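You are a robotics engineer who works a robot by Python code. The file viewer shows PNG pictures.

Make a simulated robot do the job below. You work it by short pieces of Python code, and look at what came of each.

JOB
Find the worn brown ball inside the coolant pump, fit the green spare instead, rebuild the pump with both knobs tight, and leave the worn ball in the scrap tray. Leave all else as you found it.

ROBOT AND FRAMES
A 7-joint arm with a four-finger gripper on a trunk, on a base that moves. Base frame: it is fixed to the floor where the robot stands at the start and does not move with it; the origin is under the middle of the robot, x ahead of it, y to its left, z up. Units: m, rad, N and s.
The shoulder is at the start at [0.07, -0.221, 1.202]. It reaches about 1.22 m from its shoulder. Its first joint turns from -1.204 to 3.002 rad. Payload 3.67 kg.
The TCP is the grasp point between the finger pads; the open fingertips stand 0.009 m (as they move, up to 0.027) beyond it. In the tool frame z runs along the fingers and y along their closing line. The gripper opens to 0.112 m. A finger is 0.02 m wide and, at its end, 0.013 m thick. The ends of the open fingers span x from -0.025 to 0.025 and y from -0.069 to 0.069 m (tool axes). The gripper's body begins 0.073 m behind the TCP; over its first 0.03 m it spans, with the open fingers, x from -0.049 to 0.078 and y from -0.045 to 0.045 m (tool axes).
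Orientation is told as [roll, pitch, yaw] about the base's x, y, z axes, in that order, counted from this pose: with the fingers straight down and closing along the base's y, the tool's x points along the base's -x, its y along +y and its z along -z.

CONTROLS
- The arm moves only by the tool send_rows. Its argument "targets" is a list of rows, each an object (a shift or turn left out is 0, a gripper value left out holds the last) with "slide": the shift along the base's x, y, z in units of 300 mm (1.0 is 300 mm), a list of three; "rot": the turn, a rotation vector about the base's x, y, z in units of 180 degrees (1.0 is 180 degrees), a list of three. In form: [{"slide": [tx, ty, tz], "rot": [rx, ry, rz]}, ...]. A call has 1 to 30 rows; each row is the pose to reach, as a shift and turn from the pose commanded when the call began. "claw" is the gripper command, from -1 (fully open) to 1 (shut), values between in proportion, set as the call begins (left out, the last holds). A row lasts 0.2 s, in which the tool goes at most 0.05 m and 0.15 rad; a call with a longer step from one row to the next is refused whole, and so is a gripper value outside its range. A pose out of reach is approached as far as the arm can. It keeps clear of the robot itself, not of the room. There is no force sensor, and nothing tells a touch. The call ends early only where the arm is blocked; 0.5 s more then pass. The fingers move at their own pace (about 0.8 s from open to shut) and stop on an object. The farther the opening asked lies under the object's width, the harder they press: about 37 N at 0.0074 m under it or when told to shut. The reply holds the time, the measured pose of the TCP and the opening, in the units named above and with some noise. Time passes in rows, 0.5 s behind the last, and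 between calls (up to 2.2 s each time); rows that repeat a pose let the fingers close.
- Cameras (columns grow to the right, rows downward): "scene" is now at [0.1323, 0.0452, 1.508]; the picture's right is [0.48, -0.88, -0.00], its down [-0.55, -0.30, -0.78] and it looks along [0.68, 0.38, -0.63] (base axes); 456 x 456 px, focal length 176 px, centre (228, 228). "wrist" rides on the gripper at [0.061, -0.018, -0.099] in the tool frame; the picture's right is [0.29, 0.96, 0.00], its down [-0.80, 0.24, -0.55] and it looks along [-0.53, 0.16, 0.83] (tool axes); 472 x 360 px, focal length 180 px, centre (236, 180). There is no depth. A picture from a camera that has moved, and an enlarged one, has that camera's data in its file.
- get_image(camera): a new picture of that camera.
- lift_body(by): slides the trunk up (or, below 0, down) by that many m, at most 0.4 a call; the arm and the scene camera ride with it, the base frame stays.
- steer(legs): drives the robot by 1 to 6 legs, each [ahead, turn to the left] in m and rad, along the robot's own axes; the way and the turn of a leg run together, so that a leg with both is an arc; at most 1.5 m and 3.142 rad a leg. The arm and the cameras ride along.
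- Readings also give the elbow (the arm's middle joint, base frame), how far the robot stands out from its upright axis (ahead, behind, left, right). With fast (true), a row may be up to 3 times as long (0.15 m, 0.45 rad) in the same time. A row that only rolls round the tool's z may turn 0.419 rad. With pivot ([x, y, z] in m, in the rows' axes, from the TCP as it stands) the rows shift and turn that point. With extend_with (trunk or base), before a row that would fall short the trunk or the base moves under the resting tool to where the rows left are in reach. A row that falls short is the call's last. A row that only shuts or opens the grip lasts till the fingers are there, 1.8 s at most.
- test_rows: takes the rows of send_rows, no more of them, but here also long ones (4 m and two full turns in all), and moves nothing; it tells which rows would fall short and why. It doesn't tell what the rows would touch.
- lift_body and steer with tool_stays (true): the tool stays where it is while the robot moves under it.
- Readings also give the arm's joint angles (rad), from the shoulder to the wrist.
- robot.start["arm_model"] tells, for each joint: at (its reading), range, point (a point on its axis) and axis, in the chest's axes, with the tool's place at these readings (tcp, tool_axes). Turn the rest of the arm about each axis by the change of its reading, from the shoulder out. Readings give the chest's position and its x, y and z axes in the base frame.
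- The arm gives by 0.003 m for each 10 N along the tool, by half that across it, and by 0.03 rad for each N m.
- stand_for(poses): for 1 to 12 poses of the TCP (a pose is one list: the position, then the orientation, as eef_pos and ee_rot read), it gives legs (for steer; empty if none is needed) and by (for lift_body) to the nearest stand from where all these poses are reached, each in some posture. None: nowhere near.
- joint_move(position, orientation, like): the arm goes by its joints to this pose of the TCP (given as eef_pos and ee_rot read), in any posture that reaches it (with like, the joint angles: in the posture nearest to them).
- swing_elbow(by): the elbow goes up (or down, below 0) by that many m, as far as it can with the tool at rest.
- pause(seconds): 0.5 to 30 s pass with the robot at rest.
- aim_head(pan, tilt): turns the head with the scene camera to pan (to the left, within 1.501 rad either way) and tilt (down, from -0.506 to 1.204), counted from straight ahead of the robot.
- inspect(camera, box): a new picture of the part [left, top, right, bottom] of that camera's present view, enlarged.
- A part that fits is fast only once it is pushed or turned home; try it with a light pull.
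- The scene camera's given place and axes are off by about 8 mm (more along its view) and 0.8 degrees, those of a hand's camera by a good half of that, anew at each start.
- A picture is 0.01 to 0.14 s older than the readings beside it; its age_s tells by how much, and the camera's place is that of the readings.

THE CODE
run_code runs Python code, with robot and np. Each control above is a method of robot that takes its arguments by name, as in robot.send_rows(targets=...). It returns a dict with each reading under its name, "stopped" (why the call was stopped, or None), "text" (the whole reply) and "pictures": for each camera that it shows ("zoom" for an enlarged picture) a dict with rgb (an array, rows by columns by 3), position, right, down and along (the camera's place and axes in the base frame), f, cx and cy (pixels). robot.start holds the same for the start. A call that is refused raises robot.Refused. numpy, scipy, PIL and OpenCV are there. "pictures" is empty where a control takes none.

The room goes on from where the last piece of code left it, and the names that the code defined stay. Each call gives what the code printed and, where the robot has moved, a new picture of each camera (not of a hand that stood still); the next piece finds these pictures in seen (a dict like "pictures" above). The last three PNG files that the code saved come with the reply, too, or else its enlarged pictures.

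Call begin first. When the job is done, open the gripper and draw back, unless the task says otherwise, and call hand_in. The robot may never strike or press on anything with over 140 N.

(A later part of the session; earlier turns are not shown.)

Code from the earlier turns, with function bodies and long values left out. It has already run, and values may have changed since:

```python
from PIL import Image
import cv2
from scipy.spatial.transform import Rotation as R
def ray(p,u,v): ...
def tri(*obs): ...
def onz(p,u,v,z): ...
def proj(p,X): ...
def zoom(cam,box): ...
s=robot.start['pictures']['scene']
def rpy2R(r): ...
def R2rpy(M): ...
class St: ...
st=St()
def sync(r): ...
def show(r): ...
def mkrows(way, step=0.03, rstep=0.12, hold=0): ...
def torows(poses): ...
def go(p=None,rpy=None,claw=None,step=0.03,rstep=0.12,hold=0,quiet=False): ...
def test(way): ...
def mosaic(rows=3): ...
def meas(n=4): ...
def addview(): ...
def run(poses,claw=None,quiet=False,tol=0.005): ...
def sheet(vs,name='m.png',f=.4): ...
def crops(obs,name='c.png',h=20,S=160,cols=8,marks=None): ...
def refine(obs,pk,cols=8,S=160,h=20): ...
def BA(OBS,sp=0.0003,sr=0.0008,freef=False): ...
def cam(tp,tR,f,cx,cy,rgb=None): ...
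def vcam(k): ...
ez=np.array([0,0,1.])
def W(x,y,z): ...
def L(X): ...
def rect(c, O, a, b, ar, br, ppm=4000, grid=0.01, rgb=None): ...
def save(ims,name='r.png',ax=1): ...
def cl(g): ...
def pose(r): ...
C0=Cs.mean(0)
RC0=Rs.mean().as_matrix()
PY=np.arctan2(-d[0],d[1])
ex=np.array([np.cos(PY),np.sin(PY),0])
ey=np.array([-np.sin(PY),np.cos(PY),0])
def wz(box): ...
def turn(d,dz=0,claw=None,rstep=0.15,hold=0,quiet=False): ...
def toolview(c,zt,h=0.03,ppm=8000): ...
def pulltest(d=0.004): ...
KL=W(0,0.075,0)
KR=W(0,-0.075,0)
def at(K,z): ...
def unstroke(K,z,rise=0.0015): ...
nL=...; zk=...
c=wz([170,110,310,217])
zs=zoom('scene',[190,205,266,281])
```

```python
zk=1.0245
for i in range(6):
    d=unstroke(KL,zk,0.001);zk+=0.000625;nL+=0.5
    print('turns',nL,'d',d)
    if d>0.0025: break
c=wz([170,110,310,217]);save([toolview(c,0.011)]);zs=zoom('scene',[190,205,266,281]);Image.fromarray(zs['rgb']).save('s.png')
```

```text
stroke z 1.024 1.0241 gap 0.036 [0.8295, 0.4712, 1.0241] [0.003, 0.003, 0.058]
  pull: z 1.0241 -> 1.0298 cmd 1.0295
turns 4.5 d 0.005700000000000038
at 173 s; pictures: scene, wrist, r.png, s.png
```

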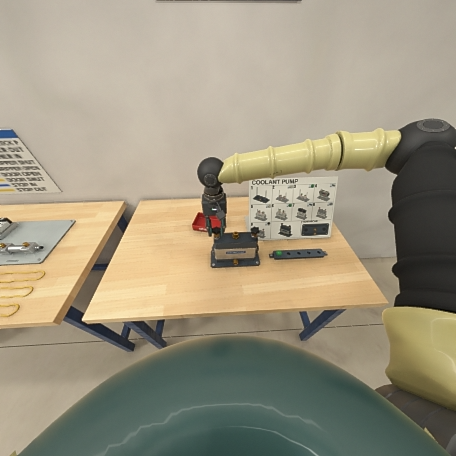

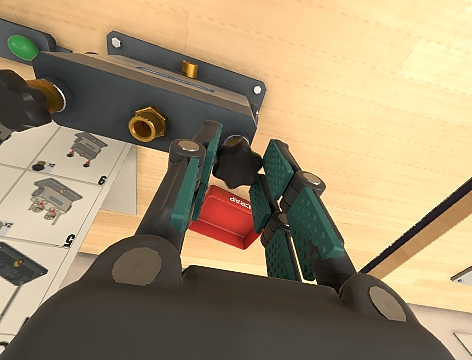

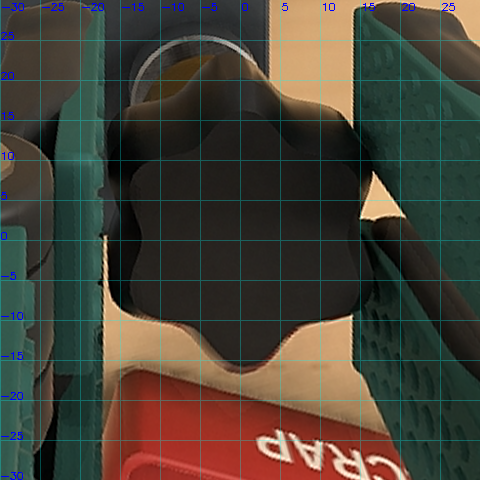

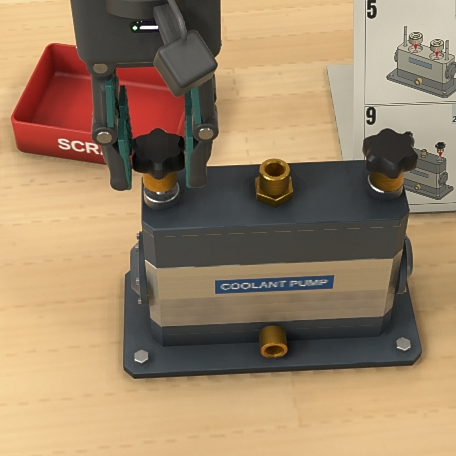

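```python
r=go(at(KL,1.04),step=0.004)
r=go(at(KL,1.07),step=0.008)
c=wz([170,90,310,197]);Image.fromarray(c['rgb']).save('w.png');zs=zoom('scene',[185,195,261,271]);Image.fromarray(zs['rgb']).save('s.png')
```

```text
t 174.1 pos [0.8293, 0.4699, 1.0391] rot [0.003, 0.003, 0.056] gap 0.036 stop None q [1.89, 0.501, 1.318, 2.009, 1.791, 1.368, -1.702]
   err [-1.2 -0.2 -0.9] mm [0.003 0.003 0.003]
t 175.2 pos [0.8294, 0.4717, 1.0694] rot [0.004, 0.005, 0.056] gap 0.036 stop None q [1.915, 0.506, 1.351, 2.0, 1.831, 1.403, -1.712]
   err [-1.1  1.6 -0.6] mm [0.004 0.005 0.003]
at 175 s; pictures: scene, wrist, w.png, s.png
```

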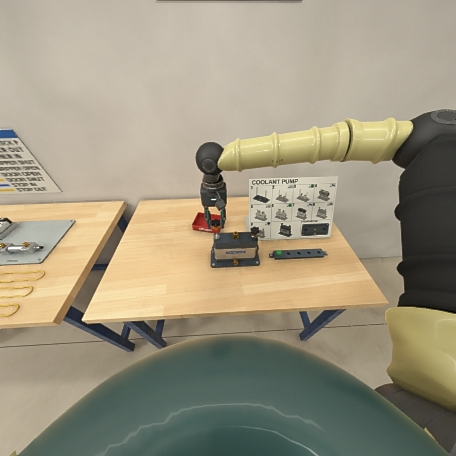

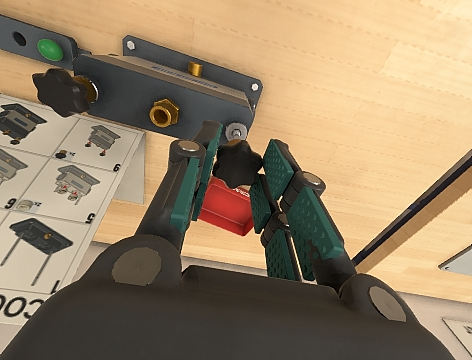

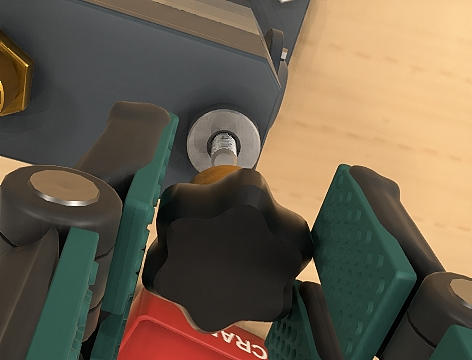

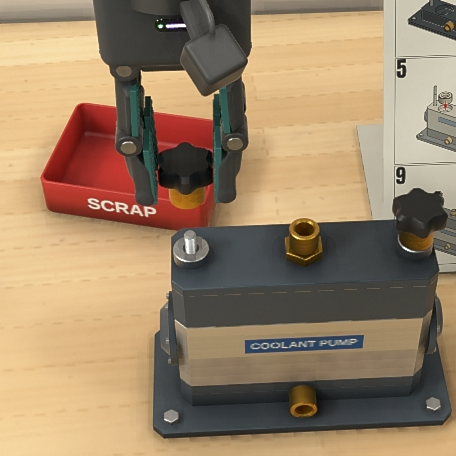

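```python
def sweep(ks,yr,xr,zs):
    out=[]
    for z in zs:
        ims=[]
        for k in ks:
            g=cv2.cvtColor(rect(vcam(k),W(0,0,z),ey,ex,yr,xr,ppm=2000,grid=0),cv2.COLOR_RGB2GRAY).astype('f4')
            g=cv2.GaussianBlur(g,(0,0),1)-cv2.GaussianBlur(g,(0,0),5);g=np.clip(g,-3,3);ims.append((g-g.mean())/g.std())
        out.append(np.mean([np.mean(a*b) for i,a in enumerate(ims) for b in ims[:i]]))
    return np.array(out)
zs_=np.arange(0.810,0.835,0.001)
o=sweep([0,3,4,9,5],(0.22,0.12),(-0.15,-0.05),zs_);print(zs_[o.argmax()],o.round(2))
o=sweep([0,1,9,2],(-0.02,-0.14),(-0.18,-0.08),zs_);print(zs_[o.argmax()],o.round(2))
save([rect(vcam(9),W(-0.046,0,0),ey,ez,(0.12,-0.12),(0.81,0.85))])
print([L(onz(s,*p,0.823)) for p in [(346,316),(135,232),(344,220),(190,190)]])
```

```text
0.8210000000000001 [-0.1  -0.1  -0.08 -0.05 -0.01  0.04  0.12  0.23  0.36  0.48  0.58  0.62
  0.59  0.5   0.39  0.28  0.18  0.11  0.05  0.01 -0.01 -0.03 -0.04 -0.05
 -0.06]
0.8210000000000001 [0.01 0.02 0.05 0.07 0.11 0.15 0.2  0.26 0.31 0.37 0.41 0.43 0.43 0.4
 0.35 0.3  0.25 0.21 0.17 0.13 0.1  0.07 0.05 0.03 0.02]
[array([-0.2445, -0.5837,  0.823 ]), array([-0.2389,  0.5429,  0.823 ]), array([ 0.4459, -0.5926,  0.823 ]), array([0.3577, 0.566 , 0.823 ])]
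at 175 s; pictures: r.png
```

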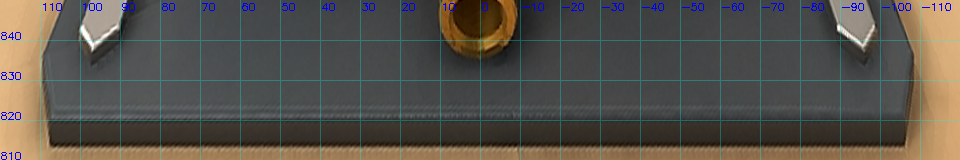

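```python
TZ=0.8215
SP={'kL':W(-0.14,0.10,0),'sL':W(-0.14,0.02,0),'sR':W(-0.14,-0.06,0),'kR':W(-0.14,-0.14,0)}
go(at(SP['kL'],1.07),quiet=True)
go(at(SP['kL'],0.885),step=0.025)
for z in (0.872,0.868,0.865,0.863):
    r=go(at(SP['kL'],z),step=0.003)
c=wz([170,110,310,217]);save([toolview(c,0.011)])
```

```text
t 178.7 pos [0.6883, 0.4891, 0.8841] rot [0.003, 0.005, 0.056] gap 0.036 stop None q [1.751, 0.394, 1.154, 2.253, 1.484, 1.196, -1.312]
   err [-1.   1.5 -0.9] mm [0.003 0.005 0.003]
t 180.2 pos [0.6877, 0.4889, 0.8713] rot [0.003, 0.005, 0.056] gap 0.036 stop None q [1.733, 0.394, 1.147, 2.25, 1.463, 1.194, -1.309]
   err [-1.6  1.3 -0.7] mm [0.003 0.005 0.003]
t 181.0 pos [0.6877, 0.4883, 0.8686] rot [0.003, 0.005, 0.056] gap 0.036 stop None q [1.728, 0.391, 1.14, 2.246, 1.456, 1.19, -1.307]
   err [-1.6  0.7  0.6] mm [0.003 0.005 0.003]
t 181.5 pos [0.6886, 0.4887, 0.8654] rot [0.003, 0.005, 0.056] gap 0.036 stop None q [1.724, 0.391, 1.138, 2.244, 1.452, 1.189, -1.307]
   err [-0.7  1.1  0.4] mm [0.003 0.005 0.003]
t 182.1 pos [0.6881, 0.4892, 0.8653] rot [0.001, 0.003, 0.056] gap 0.036 stop None q [1.726, 0.389, 1.136, 2.244, 1.452, 1.189, -1.306]
   err [-1.2  1.6  2.3] mm [0.001 0.003 0.003]
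at 182 s; pictures: scene, wrist, r.png
```

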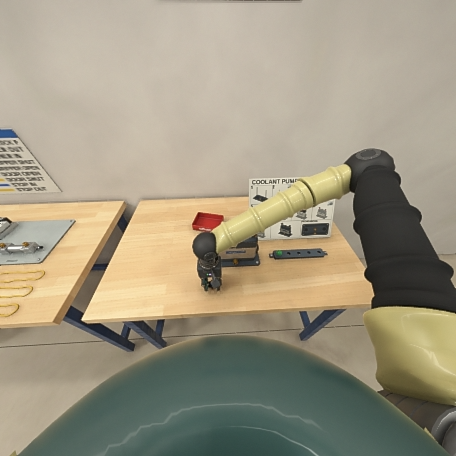

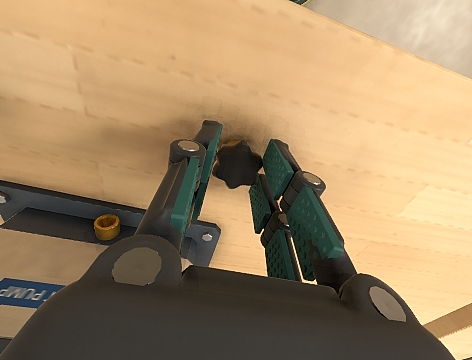

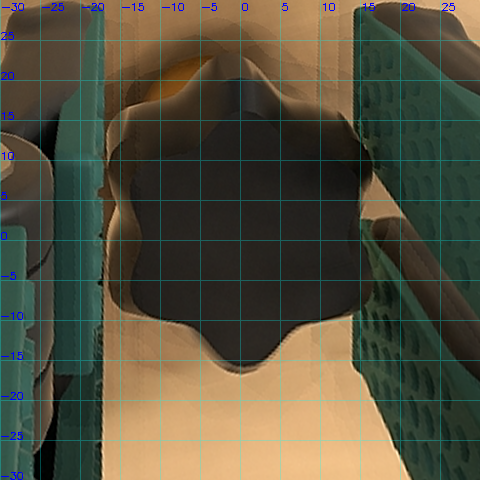

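```python
go(at(SP['kL'],0.8648),quiet=True)
go(claw=cl(0.055),hold=4,quiet=True)
c=wz([170,110,310,217]);i0=toolview(c,0.011)
go(at(SP['kL'],0.90),step=0.012,quiet=True)
go(at(SP['kL'],1.07),quiet=True)
go(at(KR,1.07),quiet=True)
turn(-np.pi,rstep=0.35,quiet=True)
r=go(at(KR,1.019),step=0.015)
c=wz([170,110,310,217]);save([i0,toolview(c,0.011)])
```

```text
t 192.8 pos [0.8372, 0.3205, 1.0195] rot [-0.001, 0.003, -3.086] gap 0.0547 stop None q [2.096, 0.728, 1.018, 2.122, 1.815, 1.218, 1.23]
   err [-1.2  0.2  0.5] mm [ 0.001 -0.003  0.002]
at 193 s; pictures: scene, wrist, r.png
```

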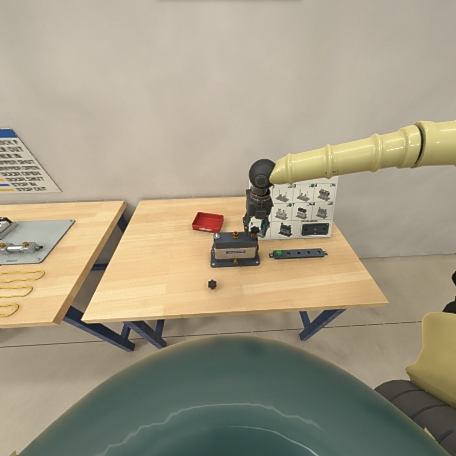

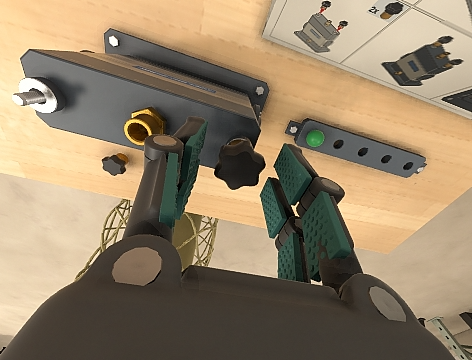

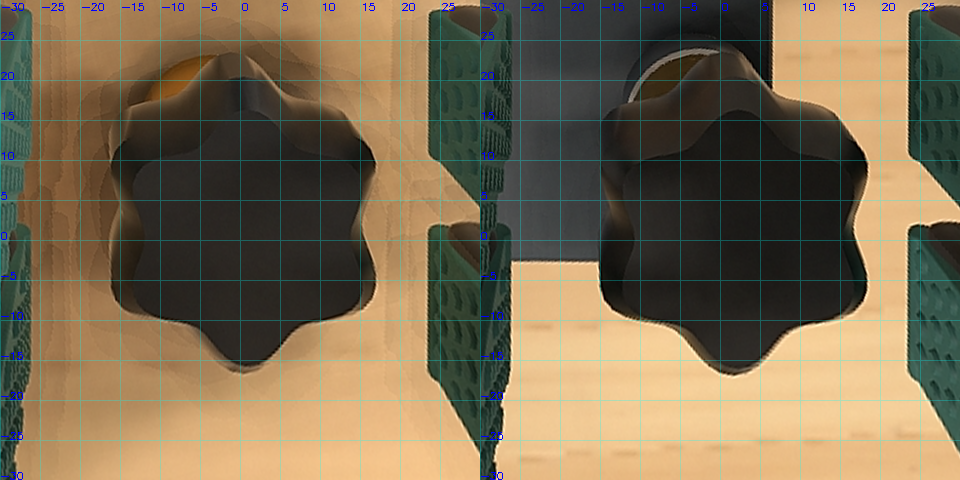

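```python
BIAS=np.array([-0.0007,0.0013,0])
KRc=KR-BIAS;KLc=KL-BIAS
go(at(KRc,1.019),quiet=True)
r=go(claw=1,hold=4)
r=turn(0.3,rstep=0.05)
r=turn(np.pi-0.3,dz=0.0007,rstep=0.2)
nR=0.5;zk=1.0196
for i in range(10):
    d=unstroke(KRc,zk,0.001);zk+=0.000625;nR+=0.5
    print('turns',nR,'d',d)
    if d>0.0025: break
c=wz([170,110,310,217]);save([toolview(c,0.011)])
```

```text
t 194.7 pos [0.8377, 0.3204, 1.0193] rot [-0.001, 0.005, -3.09] gap 0.0355 stop None q [2.1, 0.731, 1.014, 2.122, 1.815, 1.218, 1.234]
   err [-1.4  1.4  0.3] mm [ 0.001 -0.005 -0.002]
t 196.3 pos [0.8378, 0.3202, 1.0194] rot [-0.001, 0.003, -2.791] gap 0.0355 stop None q [2.086, 0.737, 1.033, 2.122, 1.81, 1.232, 0.935]
   err [-1.3  1.2  0.4] mm [ 0.002 -0.002 -0.003]
t 199.6 pos [0.8386, 0.3198, 1.021] rot [-0.002, 0.004, 0.05] gap 0.0355 stop None q [1.946, 0.782, 1.203, 2.115, 1.752, 1.358, -1.883]
   err [-0.5  0.8  1.3] mm [-0.002  0.004 -0.003]
stroke z 1.0197 1.0194 gap 0.0357 [0.8397, 0.3185, 1.0194] [-0.002, 0.007, 0.056]
  LARGE err [ 0.6 -0.5 -5.2] [-0.003  0.007  0.005]
  pull: z 1.0194 -> 1.0194 cmd 1.0246
turns 1.0 d 0.0
stroke z 1.0193 1.0209 gap 0.0355 [0.8383, 0.3206, 1.0209] [0.001, 0.005, 0.052]
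  pull: z 1.0209 -> 1.0209 cmd 1.0252
turns 1.5 d 0.0
stroke z 1.0207 1.0216 gap 0.0357 [0.8381, 0.3187, 1.0216] [-0.005, 0.003, 0.053]
  pull: z 1.0216 -> 1.0216 cmd 1.0259
turns 2.0 d 0.0
stroke z 1.0216 1.0235 gap 0.0355 [0.8387, 0.3186, 1.0235] [-0.002, 0.005, 0.052]
  pull: z 1.0235 -> 1.0235 cmd 1.0265
turns 2.5 d 0.0
stroke z 1.0228 1.0221 gap 0.0354 [0.8392, 0.3192, 1.0221] [0.002, 0.009, 0.053]
  LARGE err [ 0.1  0.2 -5. ] [ 0.002  0.009 -0.   ]
  pull: z 1.0221 -> 1.0221 cmd 1.0271
turns 3.0 d 0.0
stroke z 1.0227 1.0241 gap 0.0357 [0.8398, 0.3196, 1.0241] [-0.002, 0.003, 0.057]
  pull: z 1.0241 -> 1.0242 cmd 1.0277
turns 3.5 d 9.999999999998899e-05
stroke z 1.0235 1.0232 gap 0.0358 [0.8401, 0.3198, 1.0232] [0.0, 0.002, 0.054]
  LARGE err [ 1.   0.8 -5.2] [-0.     0.004  0.001]
  pull: z 1.0232 -> 1.0232 cmd 1.0284
turns 4.0 d 0.0
stroke z 1.0253 1.0234 gap 0.0358 [0.8378, 0.3193, 1.0234] [-0.002, 0.005, 0.055]
  pull: z 1.0234 -> 1.0284 cmd 1.029
turns 4.5 d 0.004999999999999893
at 284 s; pictures: scene, wrist, r.png
```

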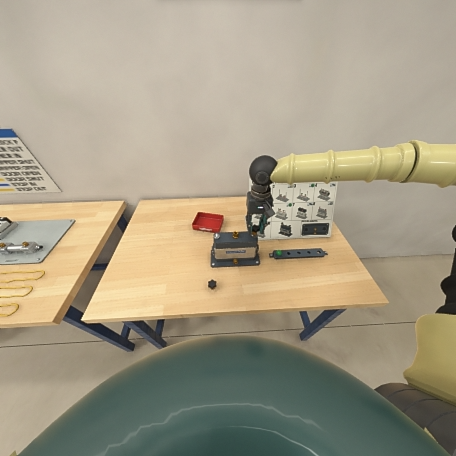

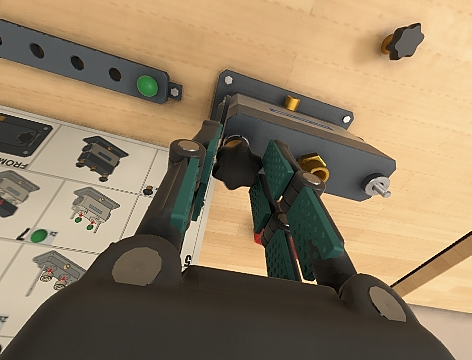

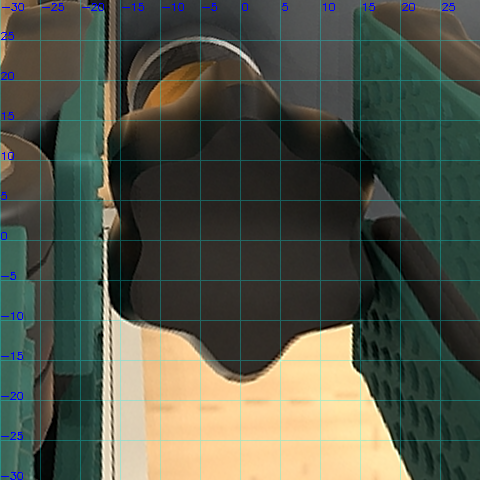

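```python
go(at(KRc,1.04),step=0.004,quiet=True);go(at(KRc,1.07),step=0.01,quiet=True)
print(test([(at(SP['kR'],1.07),[0,0,PY]),(at(SP['kR'],0.86),[0,0,PY])]))
go(at(SP['kR'],1.07),quiet=True)
go(at(SP['kR'],0.882),step=0.025)
for z in (0.870,0.866,0.864,0.862):
    r=go(at(SP['kR'],z),step=0.003)
c=wz([170,110,310,217]);save([toolview(c,0.011)])
```

```text
every row is in reach
t 291.0 pos [0.7022, 0.25, 0.8824] rot [-0.001, 0.003, 0.053] gap 0.0358 stop None q [1.787, 0.986, 1.056, 2.428, 1.396, 1.264, -1.712]
   err [0.1 2.  0.4] mm [-0.001  0.003 -0.   ]
t 292.2 pos [0.7013, 0.2499, 0.8699] rot [-0.001, 0.003, 0.053] gap 0.0358 stop None q [1.772, 0.979, 1.042, 2.421, 1.372, 1.25, -1.705]
   err [-0.8  1.9 -0.1] mm [-0.001  0.003 -0.   ]
t 292.8 pos [0.7016, 0.251, 0.866] rot [-0.001, 0.003, 0.053] gap 0.0358 stop None q [1.765, 0.976, 1.037, 2.417, 1.363, 1.246, -1.703]
   err [-0.5  3.   0. ] mm [-0.001  0.003 -0.   ]
t 293.3 pos [0.7021, 0.2497, 0.8646] rot [-0.001, 0.003, 0.053] gap 0.0358 stop None q [1.763, 0.977, 1.035, 2.417, 1.36, 1.244, -1.703]
   err [0.  1.7 0.6] mm [-0.001  0.003 -0.   ]
t 293.7 pos [0.7019, 0.25, 0.8646] rot [-0.001, 0.002, 0.053] gap 0.0358 stop None q [1.763, 0.977, 1.035, 2.417, 1.356, 1.243, -1.702]
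   err [-0.2  2.   2.6] mm [-0.001  0.002 -0.   ]
at 294 s; pictures: scene, wrist, r.png
```

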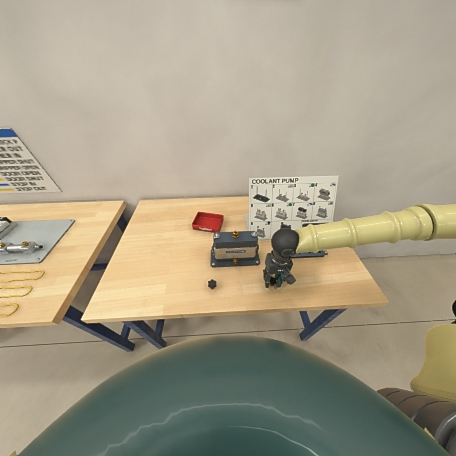

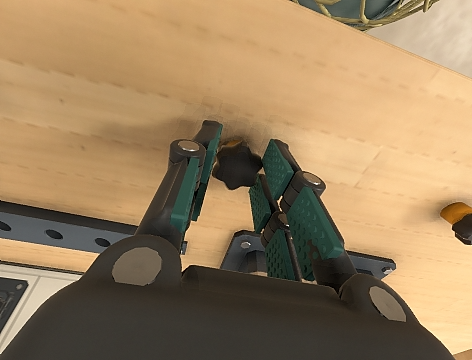

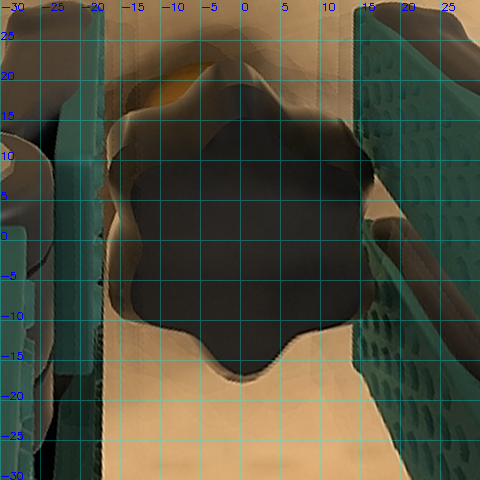

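```python
go(at(SP['kR'],0.864),quiet=True)
go(claw=cl(0.055),hold=4,quiet=True)
go(at(SP['kR'],0.90),step=0.012,quiet=True)
go(at(SP['kR'],1.06),quiet=True)
go(W(-0.08,0.06,1.04),[0,-0.4,PY],claw=cl(0.09),quiet=True)
go(W(-0.05,0.075,0.995),[0,-0.75,PY],step=0.02)
c=wz([180,120,300,212]);Image.fromarray(c['rgb']).save('w.png')
save([rect(c,W(0,0.075,0),ey,ez,(0.025,-0.025),(0.955,1.005),ppm=10000,grid=0.005)])
```

```text
t 301.9 pos [0.7797, 0.4691, 0.9941] rot [0.004, -0.746, 0.048] gap 0.0894 stop None q [1.93, 0.398, 1.121, 2.416, 0.883, 1.47, -1.009]
   err [-0.8  1.6 -0.9] mm [ 0.003  0.004 -0.002]
at 302 s; pictures: scene, wrist, w.png, r.png
```

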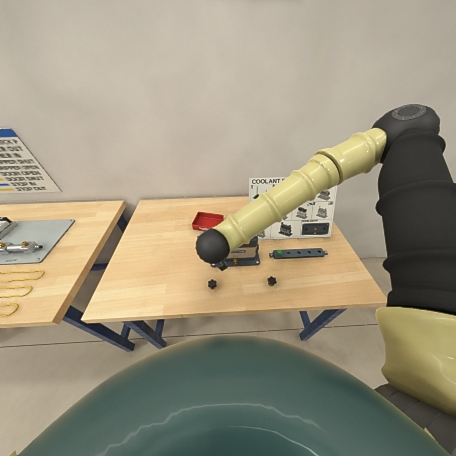

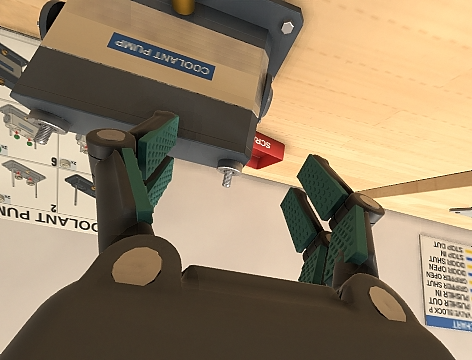

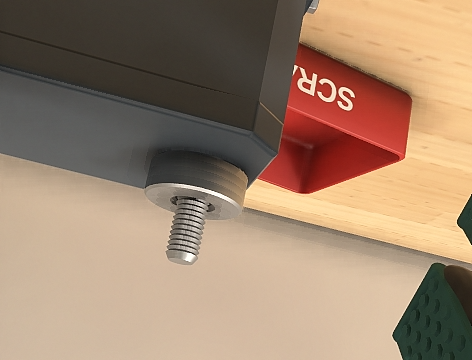

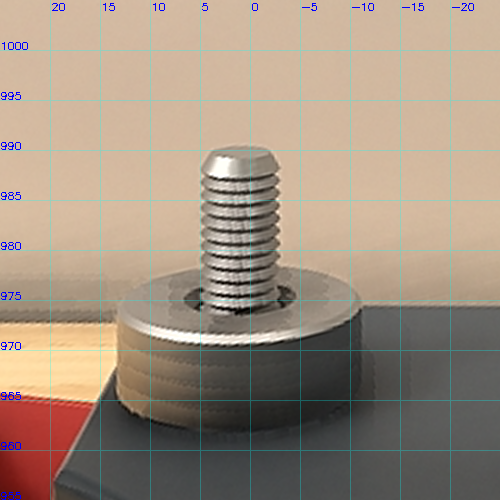

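```python
go(W(-0.06,0.075,1.04),[0,-0.4,PY],quiet=True)
go(at(KLc,1.05),[0,0,PY],claw=cl(0.042),quiet=True)
go(at(KLc,1.01),step=0.015,quiet=True)
r=go(at(KLc,0.9955),step=0.005)
c=wz([170,110,310,217]);i0=toolview(c,0.0205)
r=go(claw=cl(0.016),hold=4)
c=wz([170,110,310,217]);save([i0,toolview(c,0.0205)])
```

```text
t 307.3 pos [0.8299, 0.4692, 0.9958] rot [0.008, 0.005, 0.057] gap 0.0423 stop None q [1.854, 0.494, 1.271, 2.014, 1.737, 1.314, -1.691]
   err [-1.3  0.4  0.3] mm [0.008 0.005 0.004]
t 308.7 pos [0.831, 0.4696, 0.9961] rot [-0.001, 0.007, 0.056] gap 0.0217 stop None q [1.855, 0.49, 1.269, 2.011, 1.738, 1.319, -1.691]
   err [-0.2  0.8  0.6] mm [-0.001  0.007  0.003]
at 309 s; pictures: scene, wrist, r.png
```

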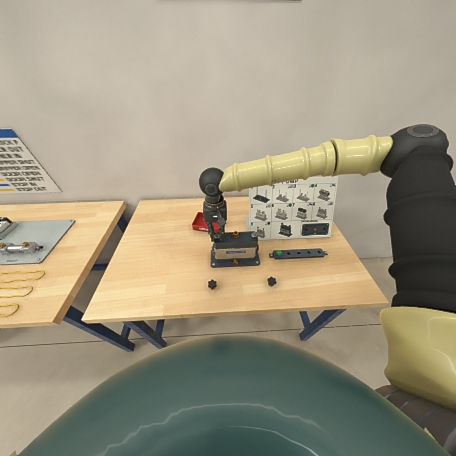

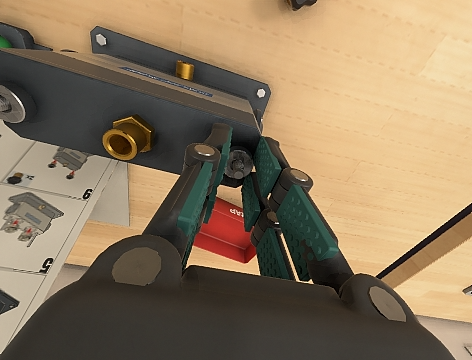

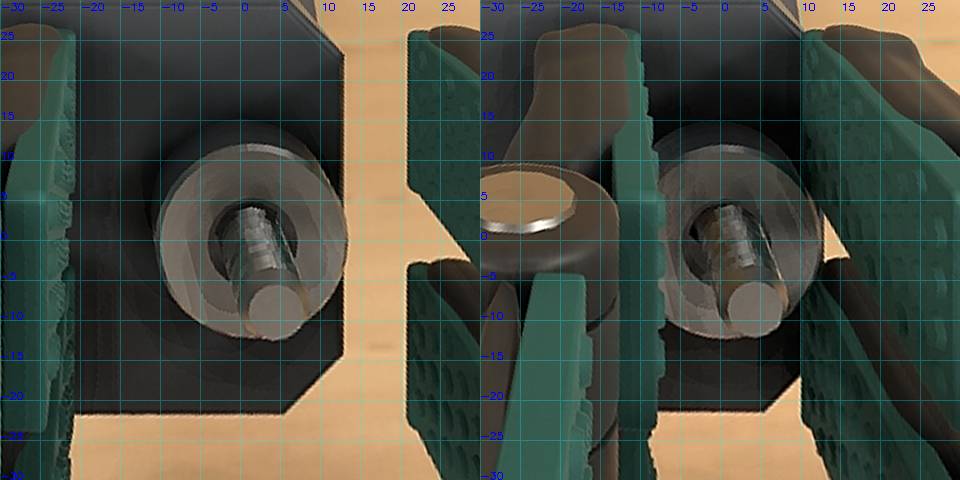

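```python
r=go(at(KLc,1.025),step=0.004)
r=go(at(KLc,1.05),step=0.01)
c=wz([170,110,310,217]);save([toolview(c,0.0205)]);HS=c
```

```text
t 310.6 pos [0.83, 0.4712, 1.026] rot [-0.001, 0.005, 0.056] gap 0.0217 stop None q [1.888, 0.494, 1.292, 2.009, 1.782, 1.346, -1.702]
   err [-1.2  2.4  1. ] mm [-0.001  0.005  0.003]
t 311.6 pos [0.8299, 0.4698, 1.051] rot [0.0, 0.005, 0.056] gap 0.0217 stop None q [1.906, 0.503, 1.321, 2.005, 1.812, 1.379, -1.709]
   err [-1.3  1.   1. ] mm [-0.     0.005  0.003]
at 312 s; pictures: scene, wrist, r.png
```

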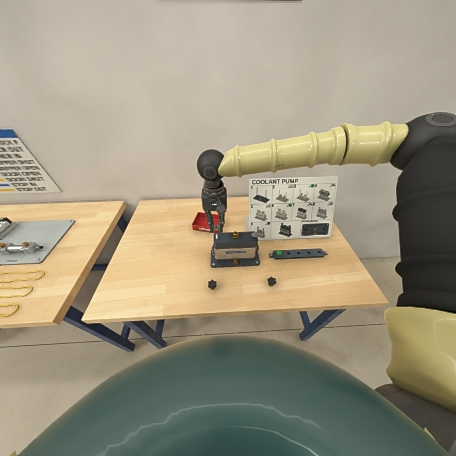

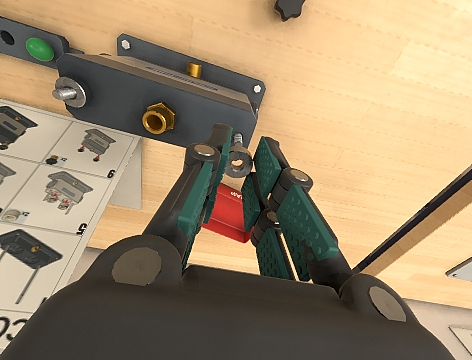

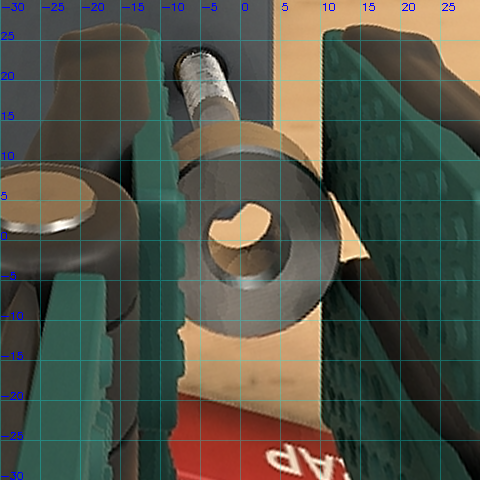

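```python
go(at(SP['sL'],1.05),quiet=True)
go(at(SP['sL'],0.868),step=0.025,quiet=True)
for z in (0.855,0.851,0.849): r=go(at(SP['sL'],z),step=0.003)
go(at(SP['sL'],0.8500),quiet=True)
go(claw=cl(0.042),hold=4,quiet=True)
c=wz([170,110,310,217]);i0=toolview(c,0.0205)
go(at(SP['sL'],0.88),step=0.01,quiet=True);go(at(SP['sL'],1.05),quiet=True)
go(at(KRc,1.05),quiet=True);go(at(KRc,1.01),step=0.015,quiet=True)
r=go(at(KRc,0.9955),step=0.005)
c=wz([170,110,310,217]);save([i0,toolview(c,0.0205)])
```

```text
t 316.6 pos [0.6925, 0.4099, 0.8566] rot [-0.001, 0.005, 0.056] gap 0.0217 stop None q [1.714, 0.571, 1.1, 2.323, 1.391, 1.203, -1.396]
   err [-1.1  2.1  1.6] mm [-0.001  0.005  0.003]
t 317.2 pos [0.6917, 0.408, 0.8525] rot [-0.001, 0.005, 0.056] gap 0.0217 stop None q [1.709, 0.569, 1.094, 2.321, 1.382, 1.199, -1.393]
   err [-1.9  0.2  1.5] mm [-0.001  0.005  0.003]
t 317.7 pos [0.6924, 0.4089, 0.8495] rot [-0.002, 0.005, 0.054] gap 0.0217 stop None q [1.707, 0.569, 1.093, 2.32, 1.379, 1.199, -1.393]
   err [-1.2  1.1  0.5] mm [-0.002  0.005  0.001]
t 326.3 pos [0.8388, 0.3209, 0.9948] rot [-0.002, 0.006, 0.056] gap 0.0415 stop None q [1.873, 0.787, 1.23, 2.117, 1.696, 1.361, -1.873]
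   err [-0.3  1.9 -0.7] mm [-0.002  0.006  0.003]
at 326 s; pictures: scene, wrist, r.png
```

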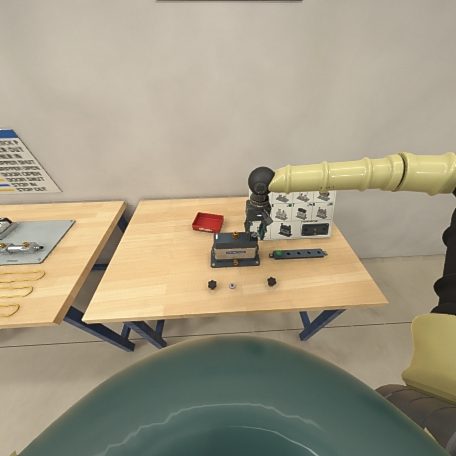

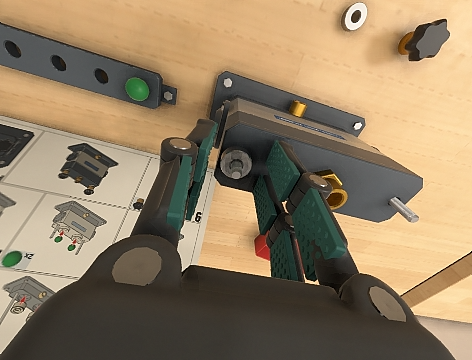

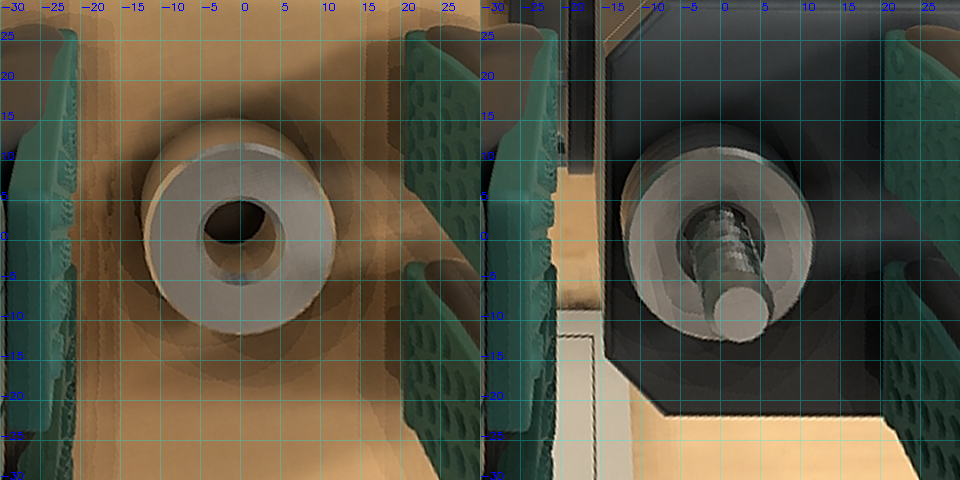

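```python
r=go(claw=cl(0.016),hold=4)
r=go(at(KRc,1.025),step=0.004);r=go(at(KRc,1.05),step=0.01)
c=wz([170,110,310,217]);i0=toolview(c,0.0205)
assert 0.019<r['finger_gap']<0.025
go(at(SP['sR'],1.05),quiet=True)
go(at(SP['sR'],0.868),step=0.025,quiet=True)
for z in (0.855,0.851,0.8495): r=go(at(SP['sR'],z),step=0.003)
go(claw=cl(0.042),hold=4,quiet=True)
c=wz([170,110,310,217]);save([i0,toolview(c,0.0205)])
go(at(SP['sR'],0.88),step=0.01,quiet=True);go(at(SP['sR'],1.06),quiet=True)
go(W(0,0,1.08),claw=cl(0.085),quiet=True)
CV=W(-0.12,0.28,0);BD=W(0.02,0.30,0)
print(test([(W(0,0,1.08),[0,0,PY-np.pi/2]),(W(0,0,0.90),[0,0,PY-np.pi/2]),(W(0,0,1.1),[0,0,PY-np.pi/2]),(at(CV,1.1),[0,0,PY-np.pi/2]),(at(CV,0.85),[0,0,PY-np.pi/2]),(at(BD,0.85),[0,0,PY-np.pi/2])]))
```

```text
t 327.7 pos [0.8384, 0.3208, 0.9947] rot [-0.002, 0.006, 0.056] gap 0.0215 stop None q [1.873, 0.789, 1.229, 2.119, 1.695, 1.361, -1.871]
   err [-0.7  1.8 -0.8] mm [-0.002  0.006  0.003]
t 329.7 pos [0.8382, 0.3202, 1.0242] rot [0.0, 0.006, 0.056] gap 0.0215 stop None q [1.911, 0.792, 1.248, 2.117, 1.744, 1.388, -1.881]
   err [-0.9  1.2 -0.8] mm [-0.     0.006  0.003]
t 330.7 pos [0.8378, 0.318, 1.0506] rot [0.0, 0.006, 0.056] gap 0.0215 stop None q [1.943, 0.794, 1.265, 2.11, 1.782, 1.414, -1.894]
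   err [-1.3 -1.   0.6] mm [-0.     0.006  0.003]
t 335.5 pos [0.6957, 0.3297, 0.8563] rot [-0.001, 0.007, 0.056] gap 0.0215 stop None q [1.712, 0.771, 1.075, 2.382, 1.354, 1.227, -1.531]
   err [-2.1  1.8  1.3] mm [-0.001  0.007  0.003]
t 336.2 pos [0.6979, 0.3284, 0.8502] rot [-0.001, 0.007, 0.056] gap 0.0215 stop None q [1.707, 0.77, 1.07, 2.379, 1.346, 1.222, -1.529]
   err [ 0.1  0.5 -0.8] mm [-0.001  0.007  0.003]
t 336.7 pos [0.6966, 0.3288, 0.8494] rot [-0.001, 0.007, 0.056] gap 0.0215 stop None q [1.705, 0.768, 1.068, 2.377, 1.344, 1.22, -1.527]
   err [-1.2  0.9 -0.1] mm [-0.001  0.007  0.003]
every row is in reach
at 343 s; pictures: scene, wrist, r.png
```

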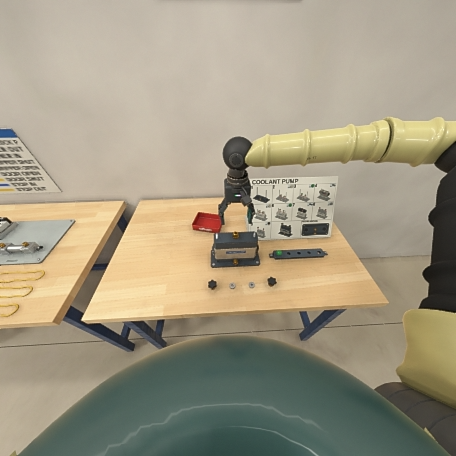

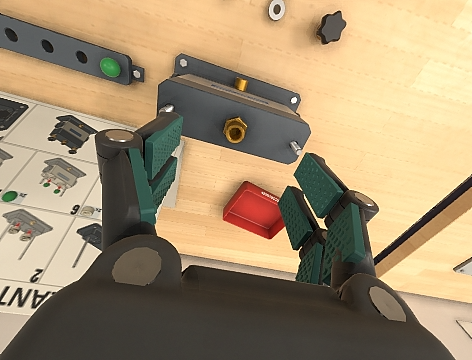

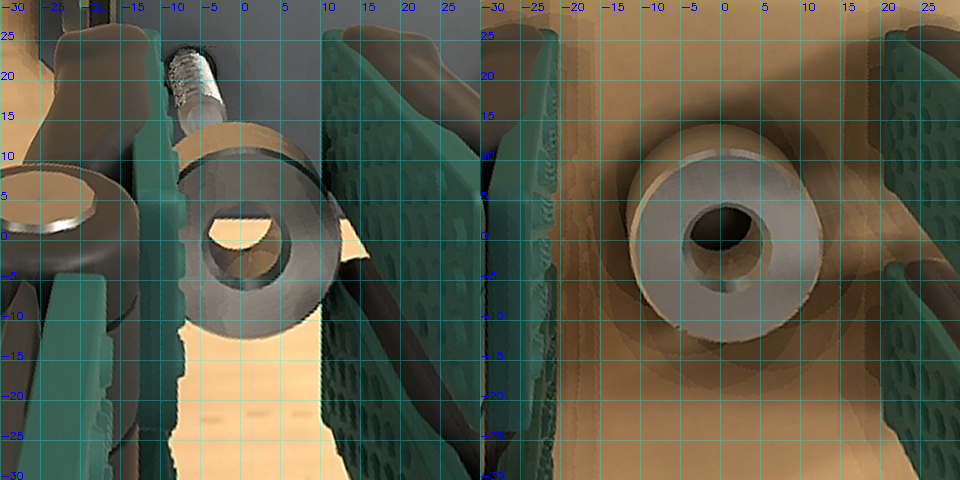

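```python
YB=PY-np.pi/2
C_=W(0,0,0)-BIAS
go(at(C_,1.06),[0,0,YB],quiet=True)
go(at(C_,0.99),step=0.02,quiet=True)
r=go(at(C_,0.958),step=0.01)
def toolview2(c,zt,xr,yr,ppm=5000,grid=0.01):
    tc=cam(np.zeros(3),np.eye(3),c['f'],c['cx'],c['cy'],c['rgb'])
    return rect(tc,np.array([0,0,zt]),np.array([0,1.,0]),np.array([1.,0,0]),yr,xr,ppm=ppm,grid=grid)
c=wz([110,10,410,239]);Image.fromarray(c['rgb']).save('w.png')
save([toolview2(c,-0.009,(-0.04,0.1),(-0.05,0.05)),rect(c,W(0,0,0.967),ex,ey,(-0.05,0.05),(-0.04,0.1),ppm=5000)])
```

```text
t 348.3 pos [0.8333, 0.395, 0.9588] rot [-0.004, 0.01, -1.521] gap 0.0852 stop None q [1.939, 0.593, 1.079, 2.079, 1.719, 1.178, -0.197]
   err [-1.9  1.1  0.8] mm [ 0.01   0.005 -0.003]
at 348 s; pictures: scene, wrist, w.png, r.png
```

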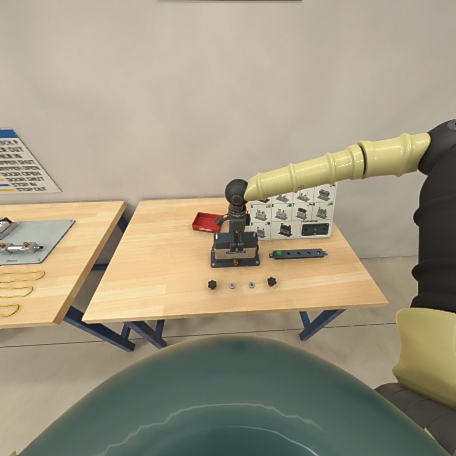

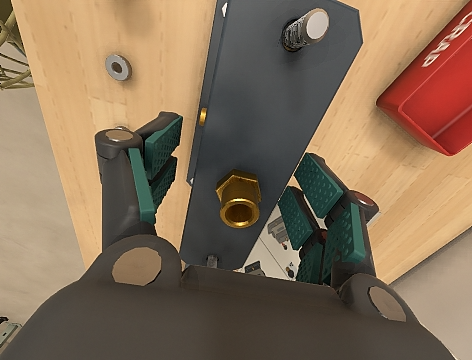

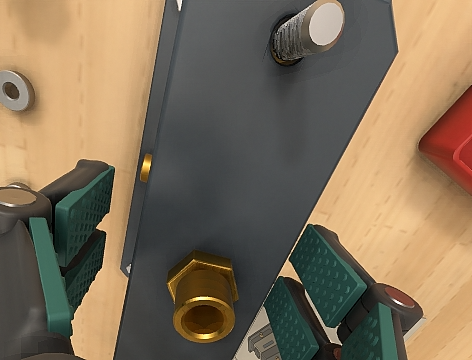

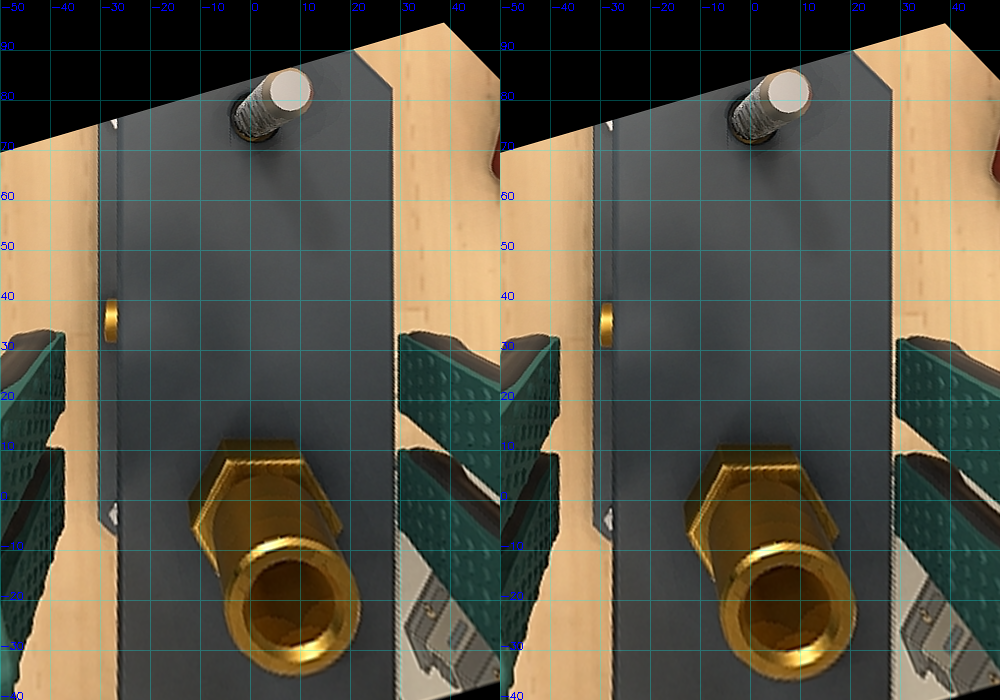

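```python
r=go(claw=1,hold=5)
REF={}
REF['cover0']=wz([100,0,420,244]);REF['cover0_cmd']=(st.p.copy(),st.R.copy())
for z in (0.963,0.972,0.985):
    r=go(at(C_,z),step=0.003)
c=wz([100,0,420,244])
save([toolview2(REF['cover0'],-0.009,(-0.04,0.1),(-0.05,0.05)),toolview2(c,-0.009,(-0.04,0.1),(-0.05,0.05))])
zs=zoom('scene',[198,205,274,281]);Image.fromarray(zs['rgb']).save('s.png')
```

```text
t 350.0 pos [0.833, 0.3955, 0.9589] rot [0.0, 0.004, -1.518] gap 0.0559 stop None q [1.941, 0.59, 1.077, 2.079, 1.719, 1.182, -0.195]
   err [-2.2  1.6  0.9] mm [ 0.004  0.    -0.   ]
t 350.8 pos [0.8334, 0.3943, 0.9612] rot [0.0, 0.006, -1.519] gap 0.0559 stop None q [1.944, 0.592, 1.079, 2.079, 1.724, 1.183, -0.199]
   err [-1.8  0.4 -1.8] mm [ 0.006  0.    -0.001]
t 351.6 pos [0.8336, 0.3959, 0.9723] rot [-0.002, 0.006, -1.519] gap 0.0559 stop None q [1.958, 0.595, 1.087, 2.079, 1.742, 1.194, -0.204]
   err [-1.6  2.   0.3] mm [ 0.006  0.002 -0.001]
t 352.9 pos [0.8342, 0.3946, 0.9867] rot [0.0, 0.006, -1.519] gap 0.0559 stop None q [1.974, 0.599, 1.096, 2.08, 1.761, 1.206, -0.211]
   err [-1.   0.7  1.7] mm [ 0.006  0.    -0.001]
at 353 s; pictures: scene, wrist, r.png, s.png
```

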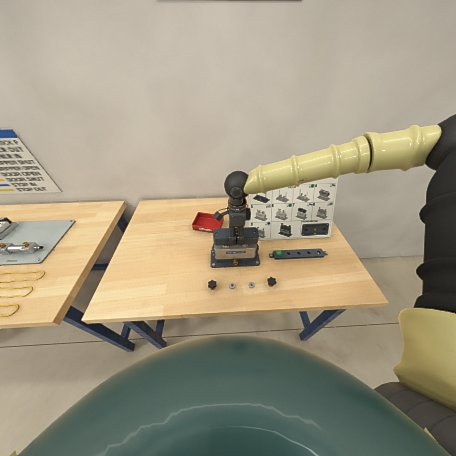

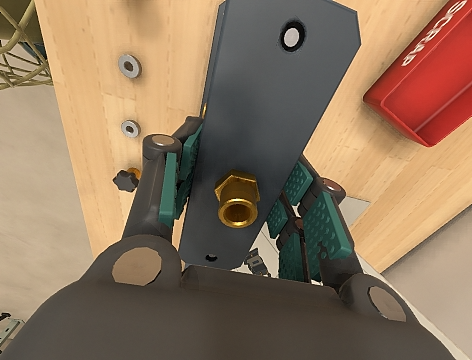

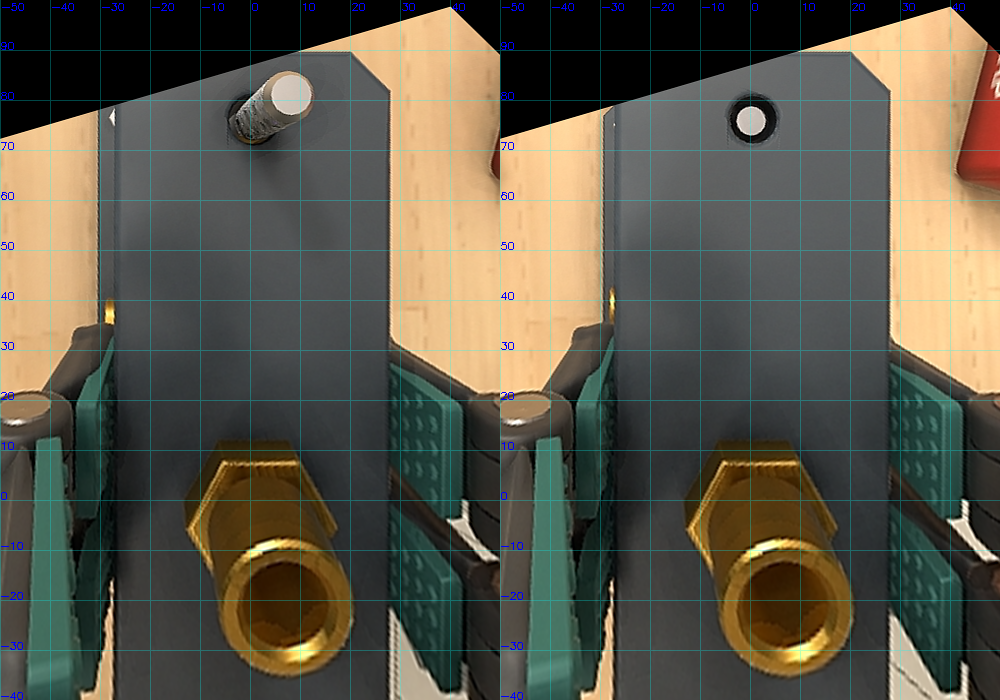

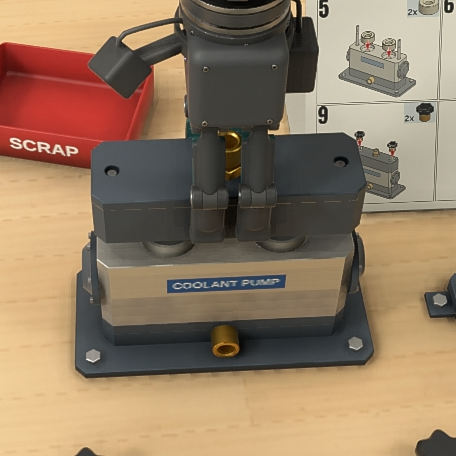

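```python
def wmos():
    m=mosaic();M=np.array([m['right'],m['down'],m['along']]).T
    tR=R.from_matrix(M).as_matrix()@RC0.T;tp=m['position']-tR@C0
    rp,rR=pose(st.last)
    if np.linalg.norm(rp-tp)<0.004:
        tp=(tp+rp)/2;tR=R.from_matrix(np.array([tR,rR])).mean().as_matrix()
    c=cam(tp,tR,721.1,944.,720.,m['rgb']);c['tp']=tp;c['tR']=tR;c['cp']=st.p.copy();c['cR']=st.R.copy()
    return c
r=go(at(C_,1.015),step=0.004);REF['cover1']=wmos()
r=go(at(C_,1.026),step=0.003);REF['cover2']=wmos()
r=go(at(C_,1.06),step=0.008)
sheet([REF['cover1'],REF['cover2']])
zs=zoom('scene',[198,195,274,271]);Image.fromarray(zs['rgb']).save('s.png')
```

```text
t 355.0 pos [0.8344, 0.395, 1.0142] rot [-0.002, 0.006, -1.519] gap 0.0559 stop None q [2.002, 0.611, 1.133, 2.079, 1.805, 1.248, -0.227]
   err [-0.8  1.1 -0.8] mm [ 0.006  0.002 -0.001]
t 356.2 pos [0.8352, 0.3964, 1.0259] rot [-0.002, 0.006, -1.519] gap 0.0559 stop None q [2.014, 0.611, 1.141, 2.075, 1.822, 1.258, -0.232]
   err [ 0.   2.5 -0.1] mm [ 0.006  0.002 -0.001]
t 357.6 pos [0.8356, 0.3962, 1.0614] rot [-0.002, 0.004, -1.519] gap 0.0559 stop None q [2.054, 0.616, 1.166, 2.068, 1.874, 1.295, -0.25]
   err [0.4 2.3 1.4] mm [ 0.004  0.002 -0.001]
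at 358 s; pictures: scene, wrist, m.png, s.png
```

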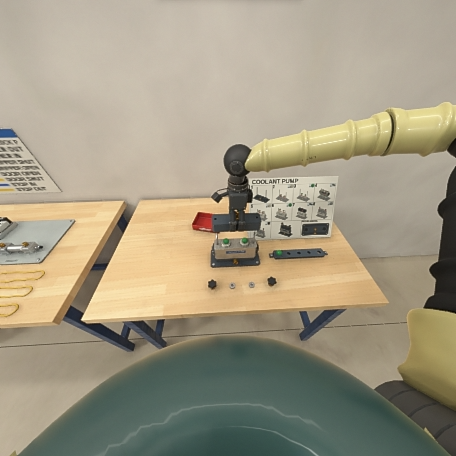

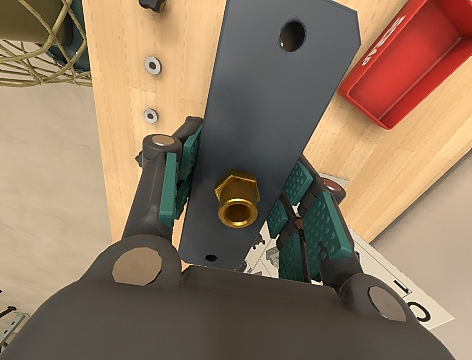

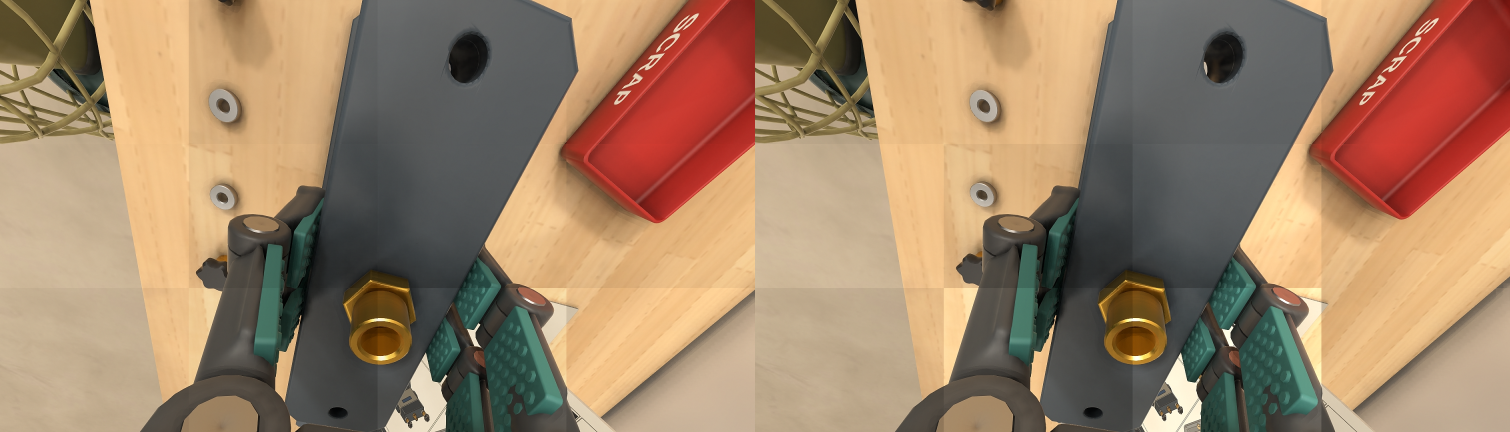

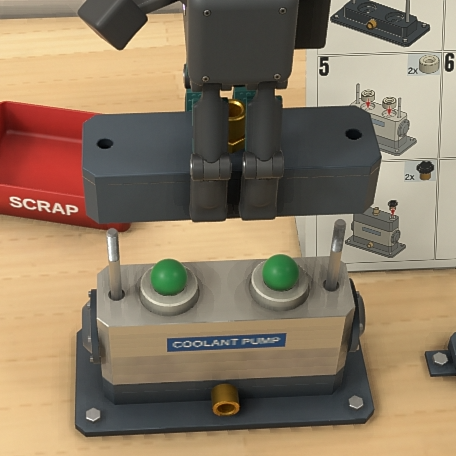

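```python
print([L(onz(vcam(0),u*2.5,v*2.5,TZ+0.04)) for u,v in [(372,315),(449,350),(413,387),(344,358)]])
go(at(CV,1.06),step=0.02,quiet=True)
go(at(CV,0.875),step=0.02,quiet=True)
for z in (0.860,0.855,0.852): r=go(at(CV,z),step=0.003)
c=wz([100,0,420,244]);save([toolview2(c,-0.009,(-0.04,0.1),(-0.05,0.05))])
```

```text
[array([0.1458, 0.0638, 0.8615]), array([0.1821, 0.2037, 0.8615]), array([0.286 , 0.1788, 0.8615]), array([0.2465, 0.0431, 0.8615])]
t 364.7 pos [0.6998, 0.67, 0.8612] rot [0.0, 0.004, -1.519] gap 0.0559 stop None q [1.852, -0.031, 1.073, 1.932, 1.682, 1.002, 0.283]
   err [0.  1.6 1.2] mm [ 0.004  0.    -0.001]
  LARGE err [-0.1  1.6  6.1] [ 0.006  0.    -0.001]
t 365.3 pos [0.6997, 0.67, 0.8611] rot [0.0, 0.006, -1.519] gap 0.0559 stop None q [1.85, -0.031, 1.073, 1.93, 1.682, 1.002, 0.281]
   err [-0.1  1.6  6.1] mm [ 0.006  0.    -0.001]
  LARGE err [0.  1.6 9.1] [ 0.006  0.    -0.001]
t 365.7 pos [0.6998, 0.67, 0.8611] rot [0.0, 0.006, -1.519] gap 0.0559 stop None q [1.85, -0.031, 1.072, 1.929, 1.682, 1.002, 0.279]
   err [0.  1.6 9.1] mm [ 0.006  0.    -0.001]
at 366 s; pictures: scene, wrist, r.png
```

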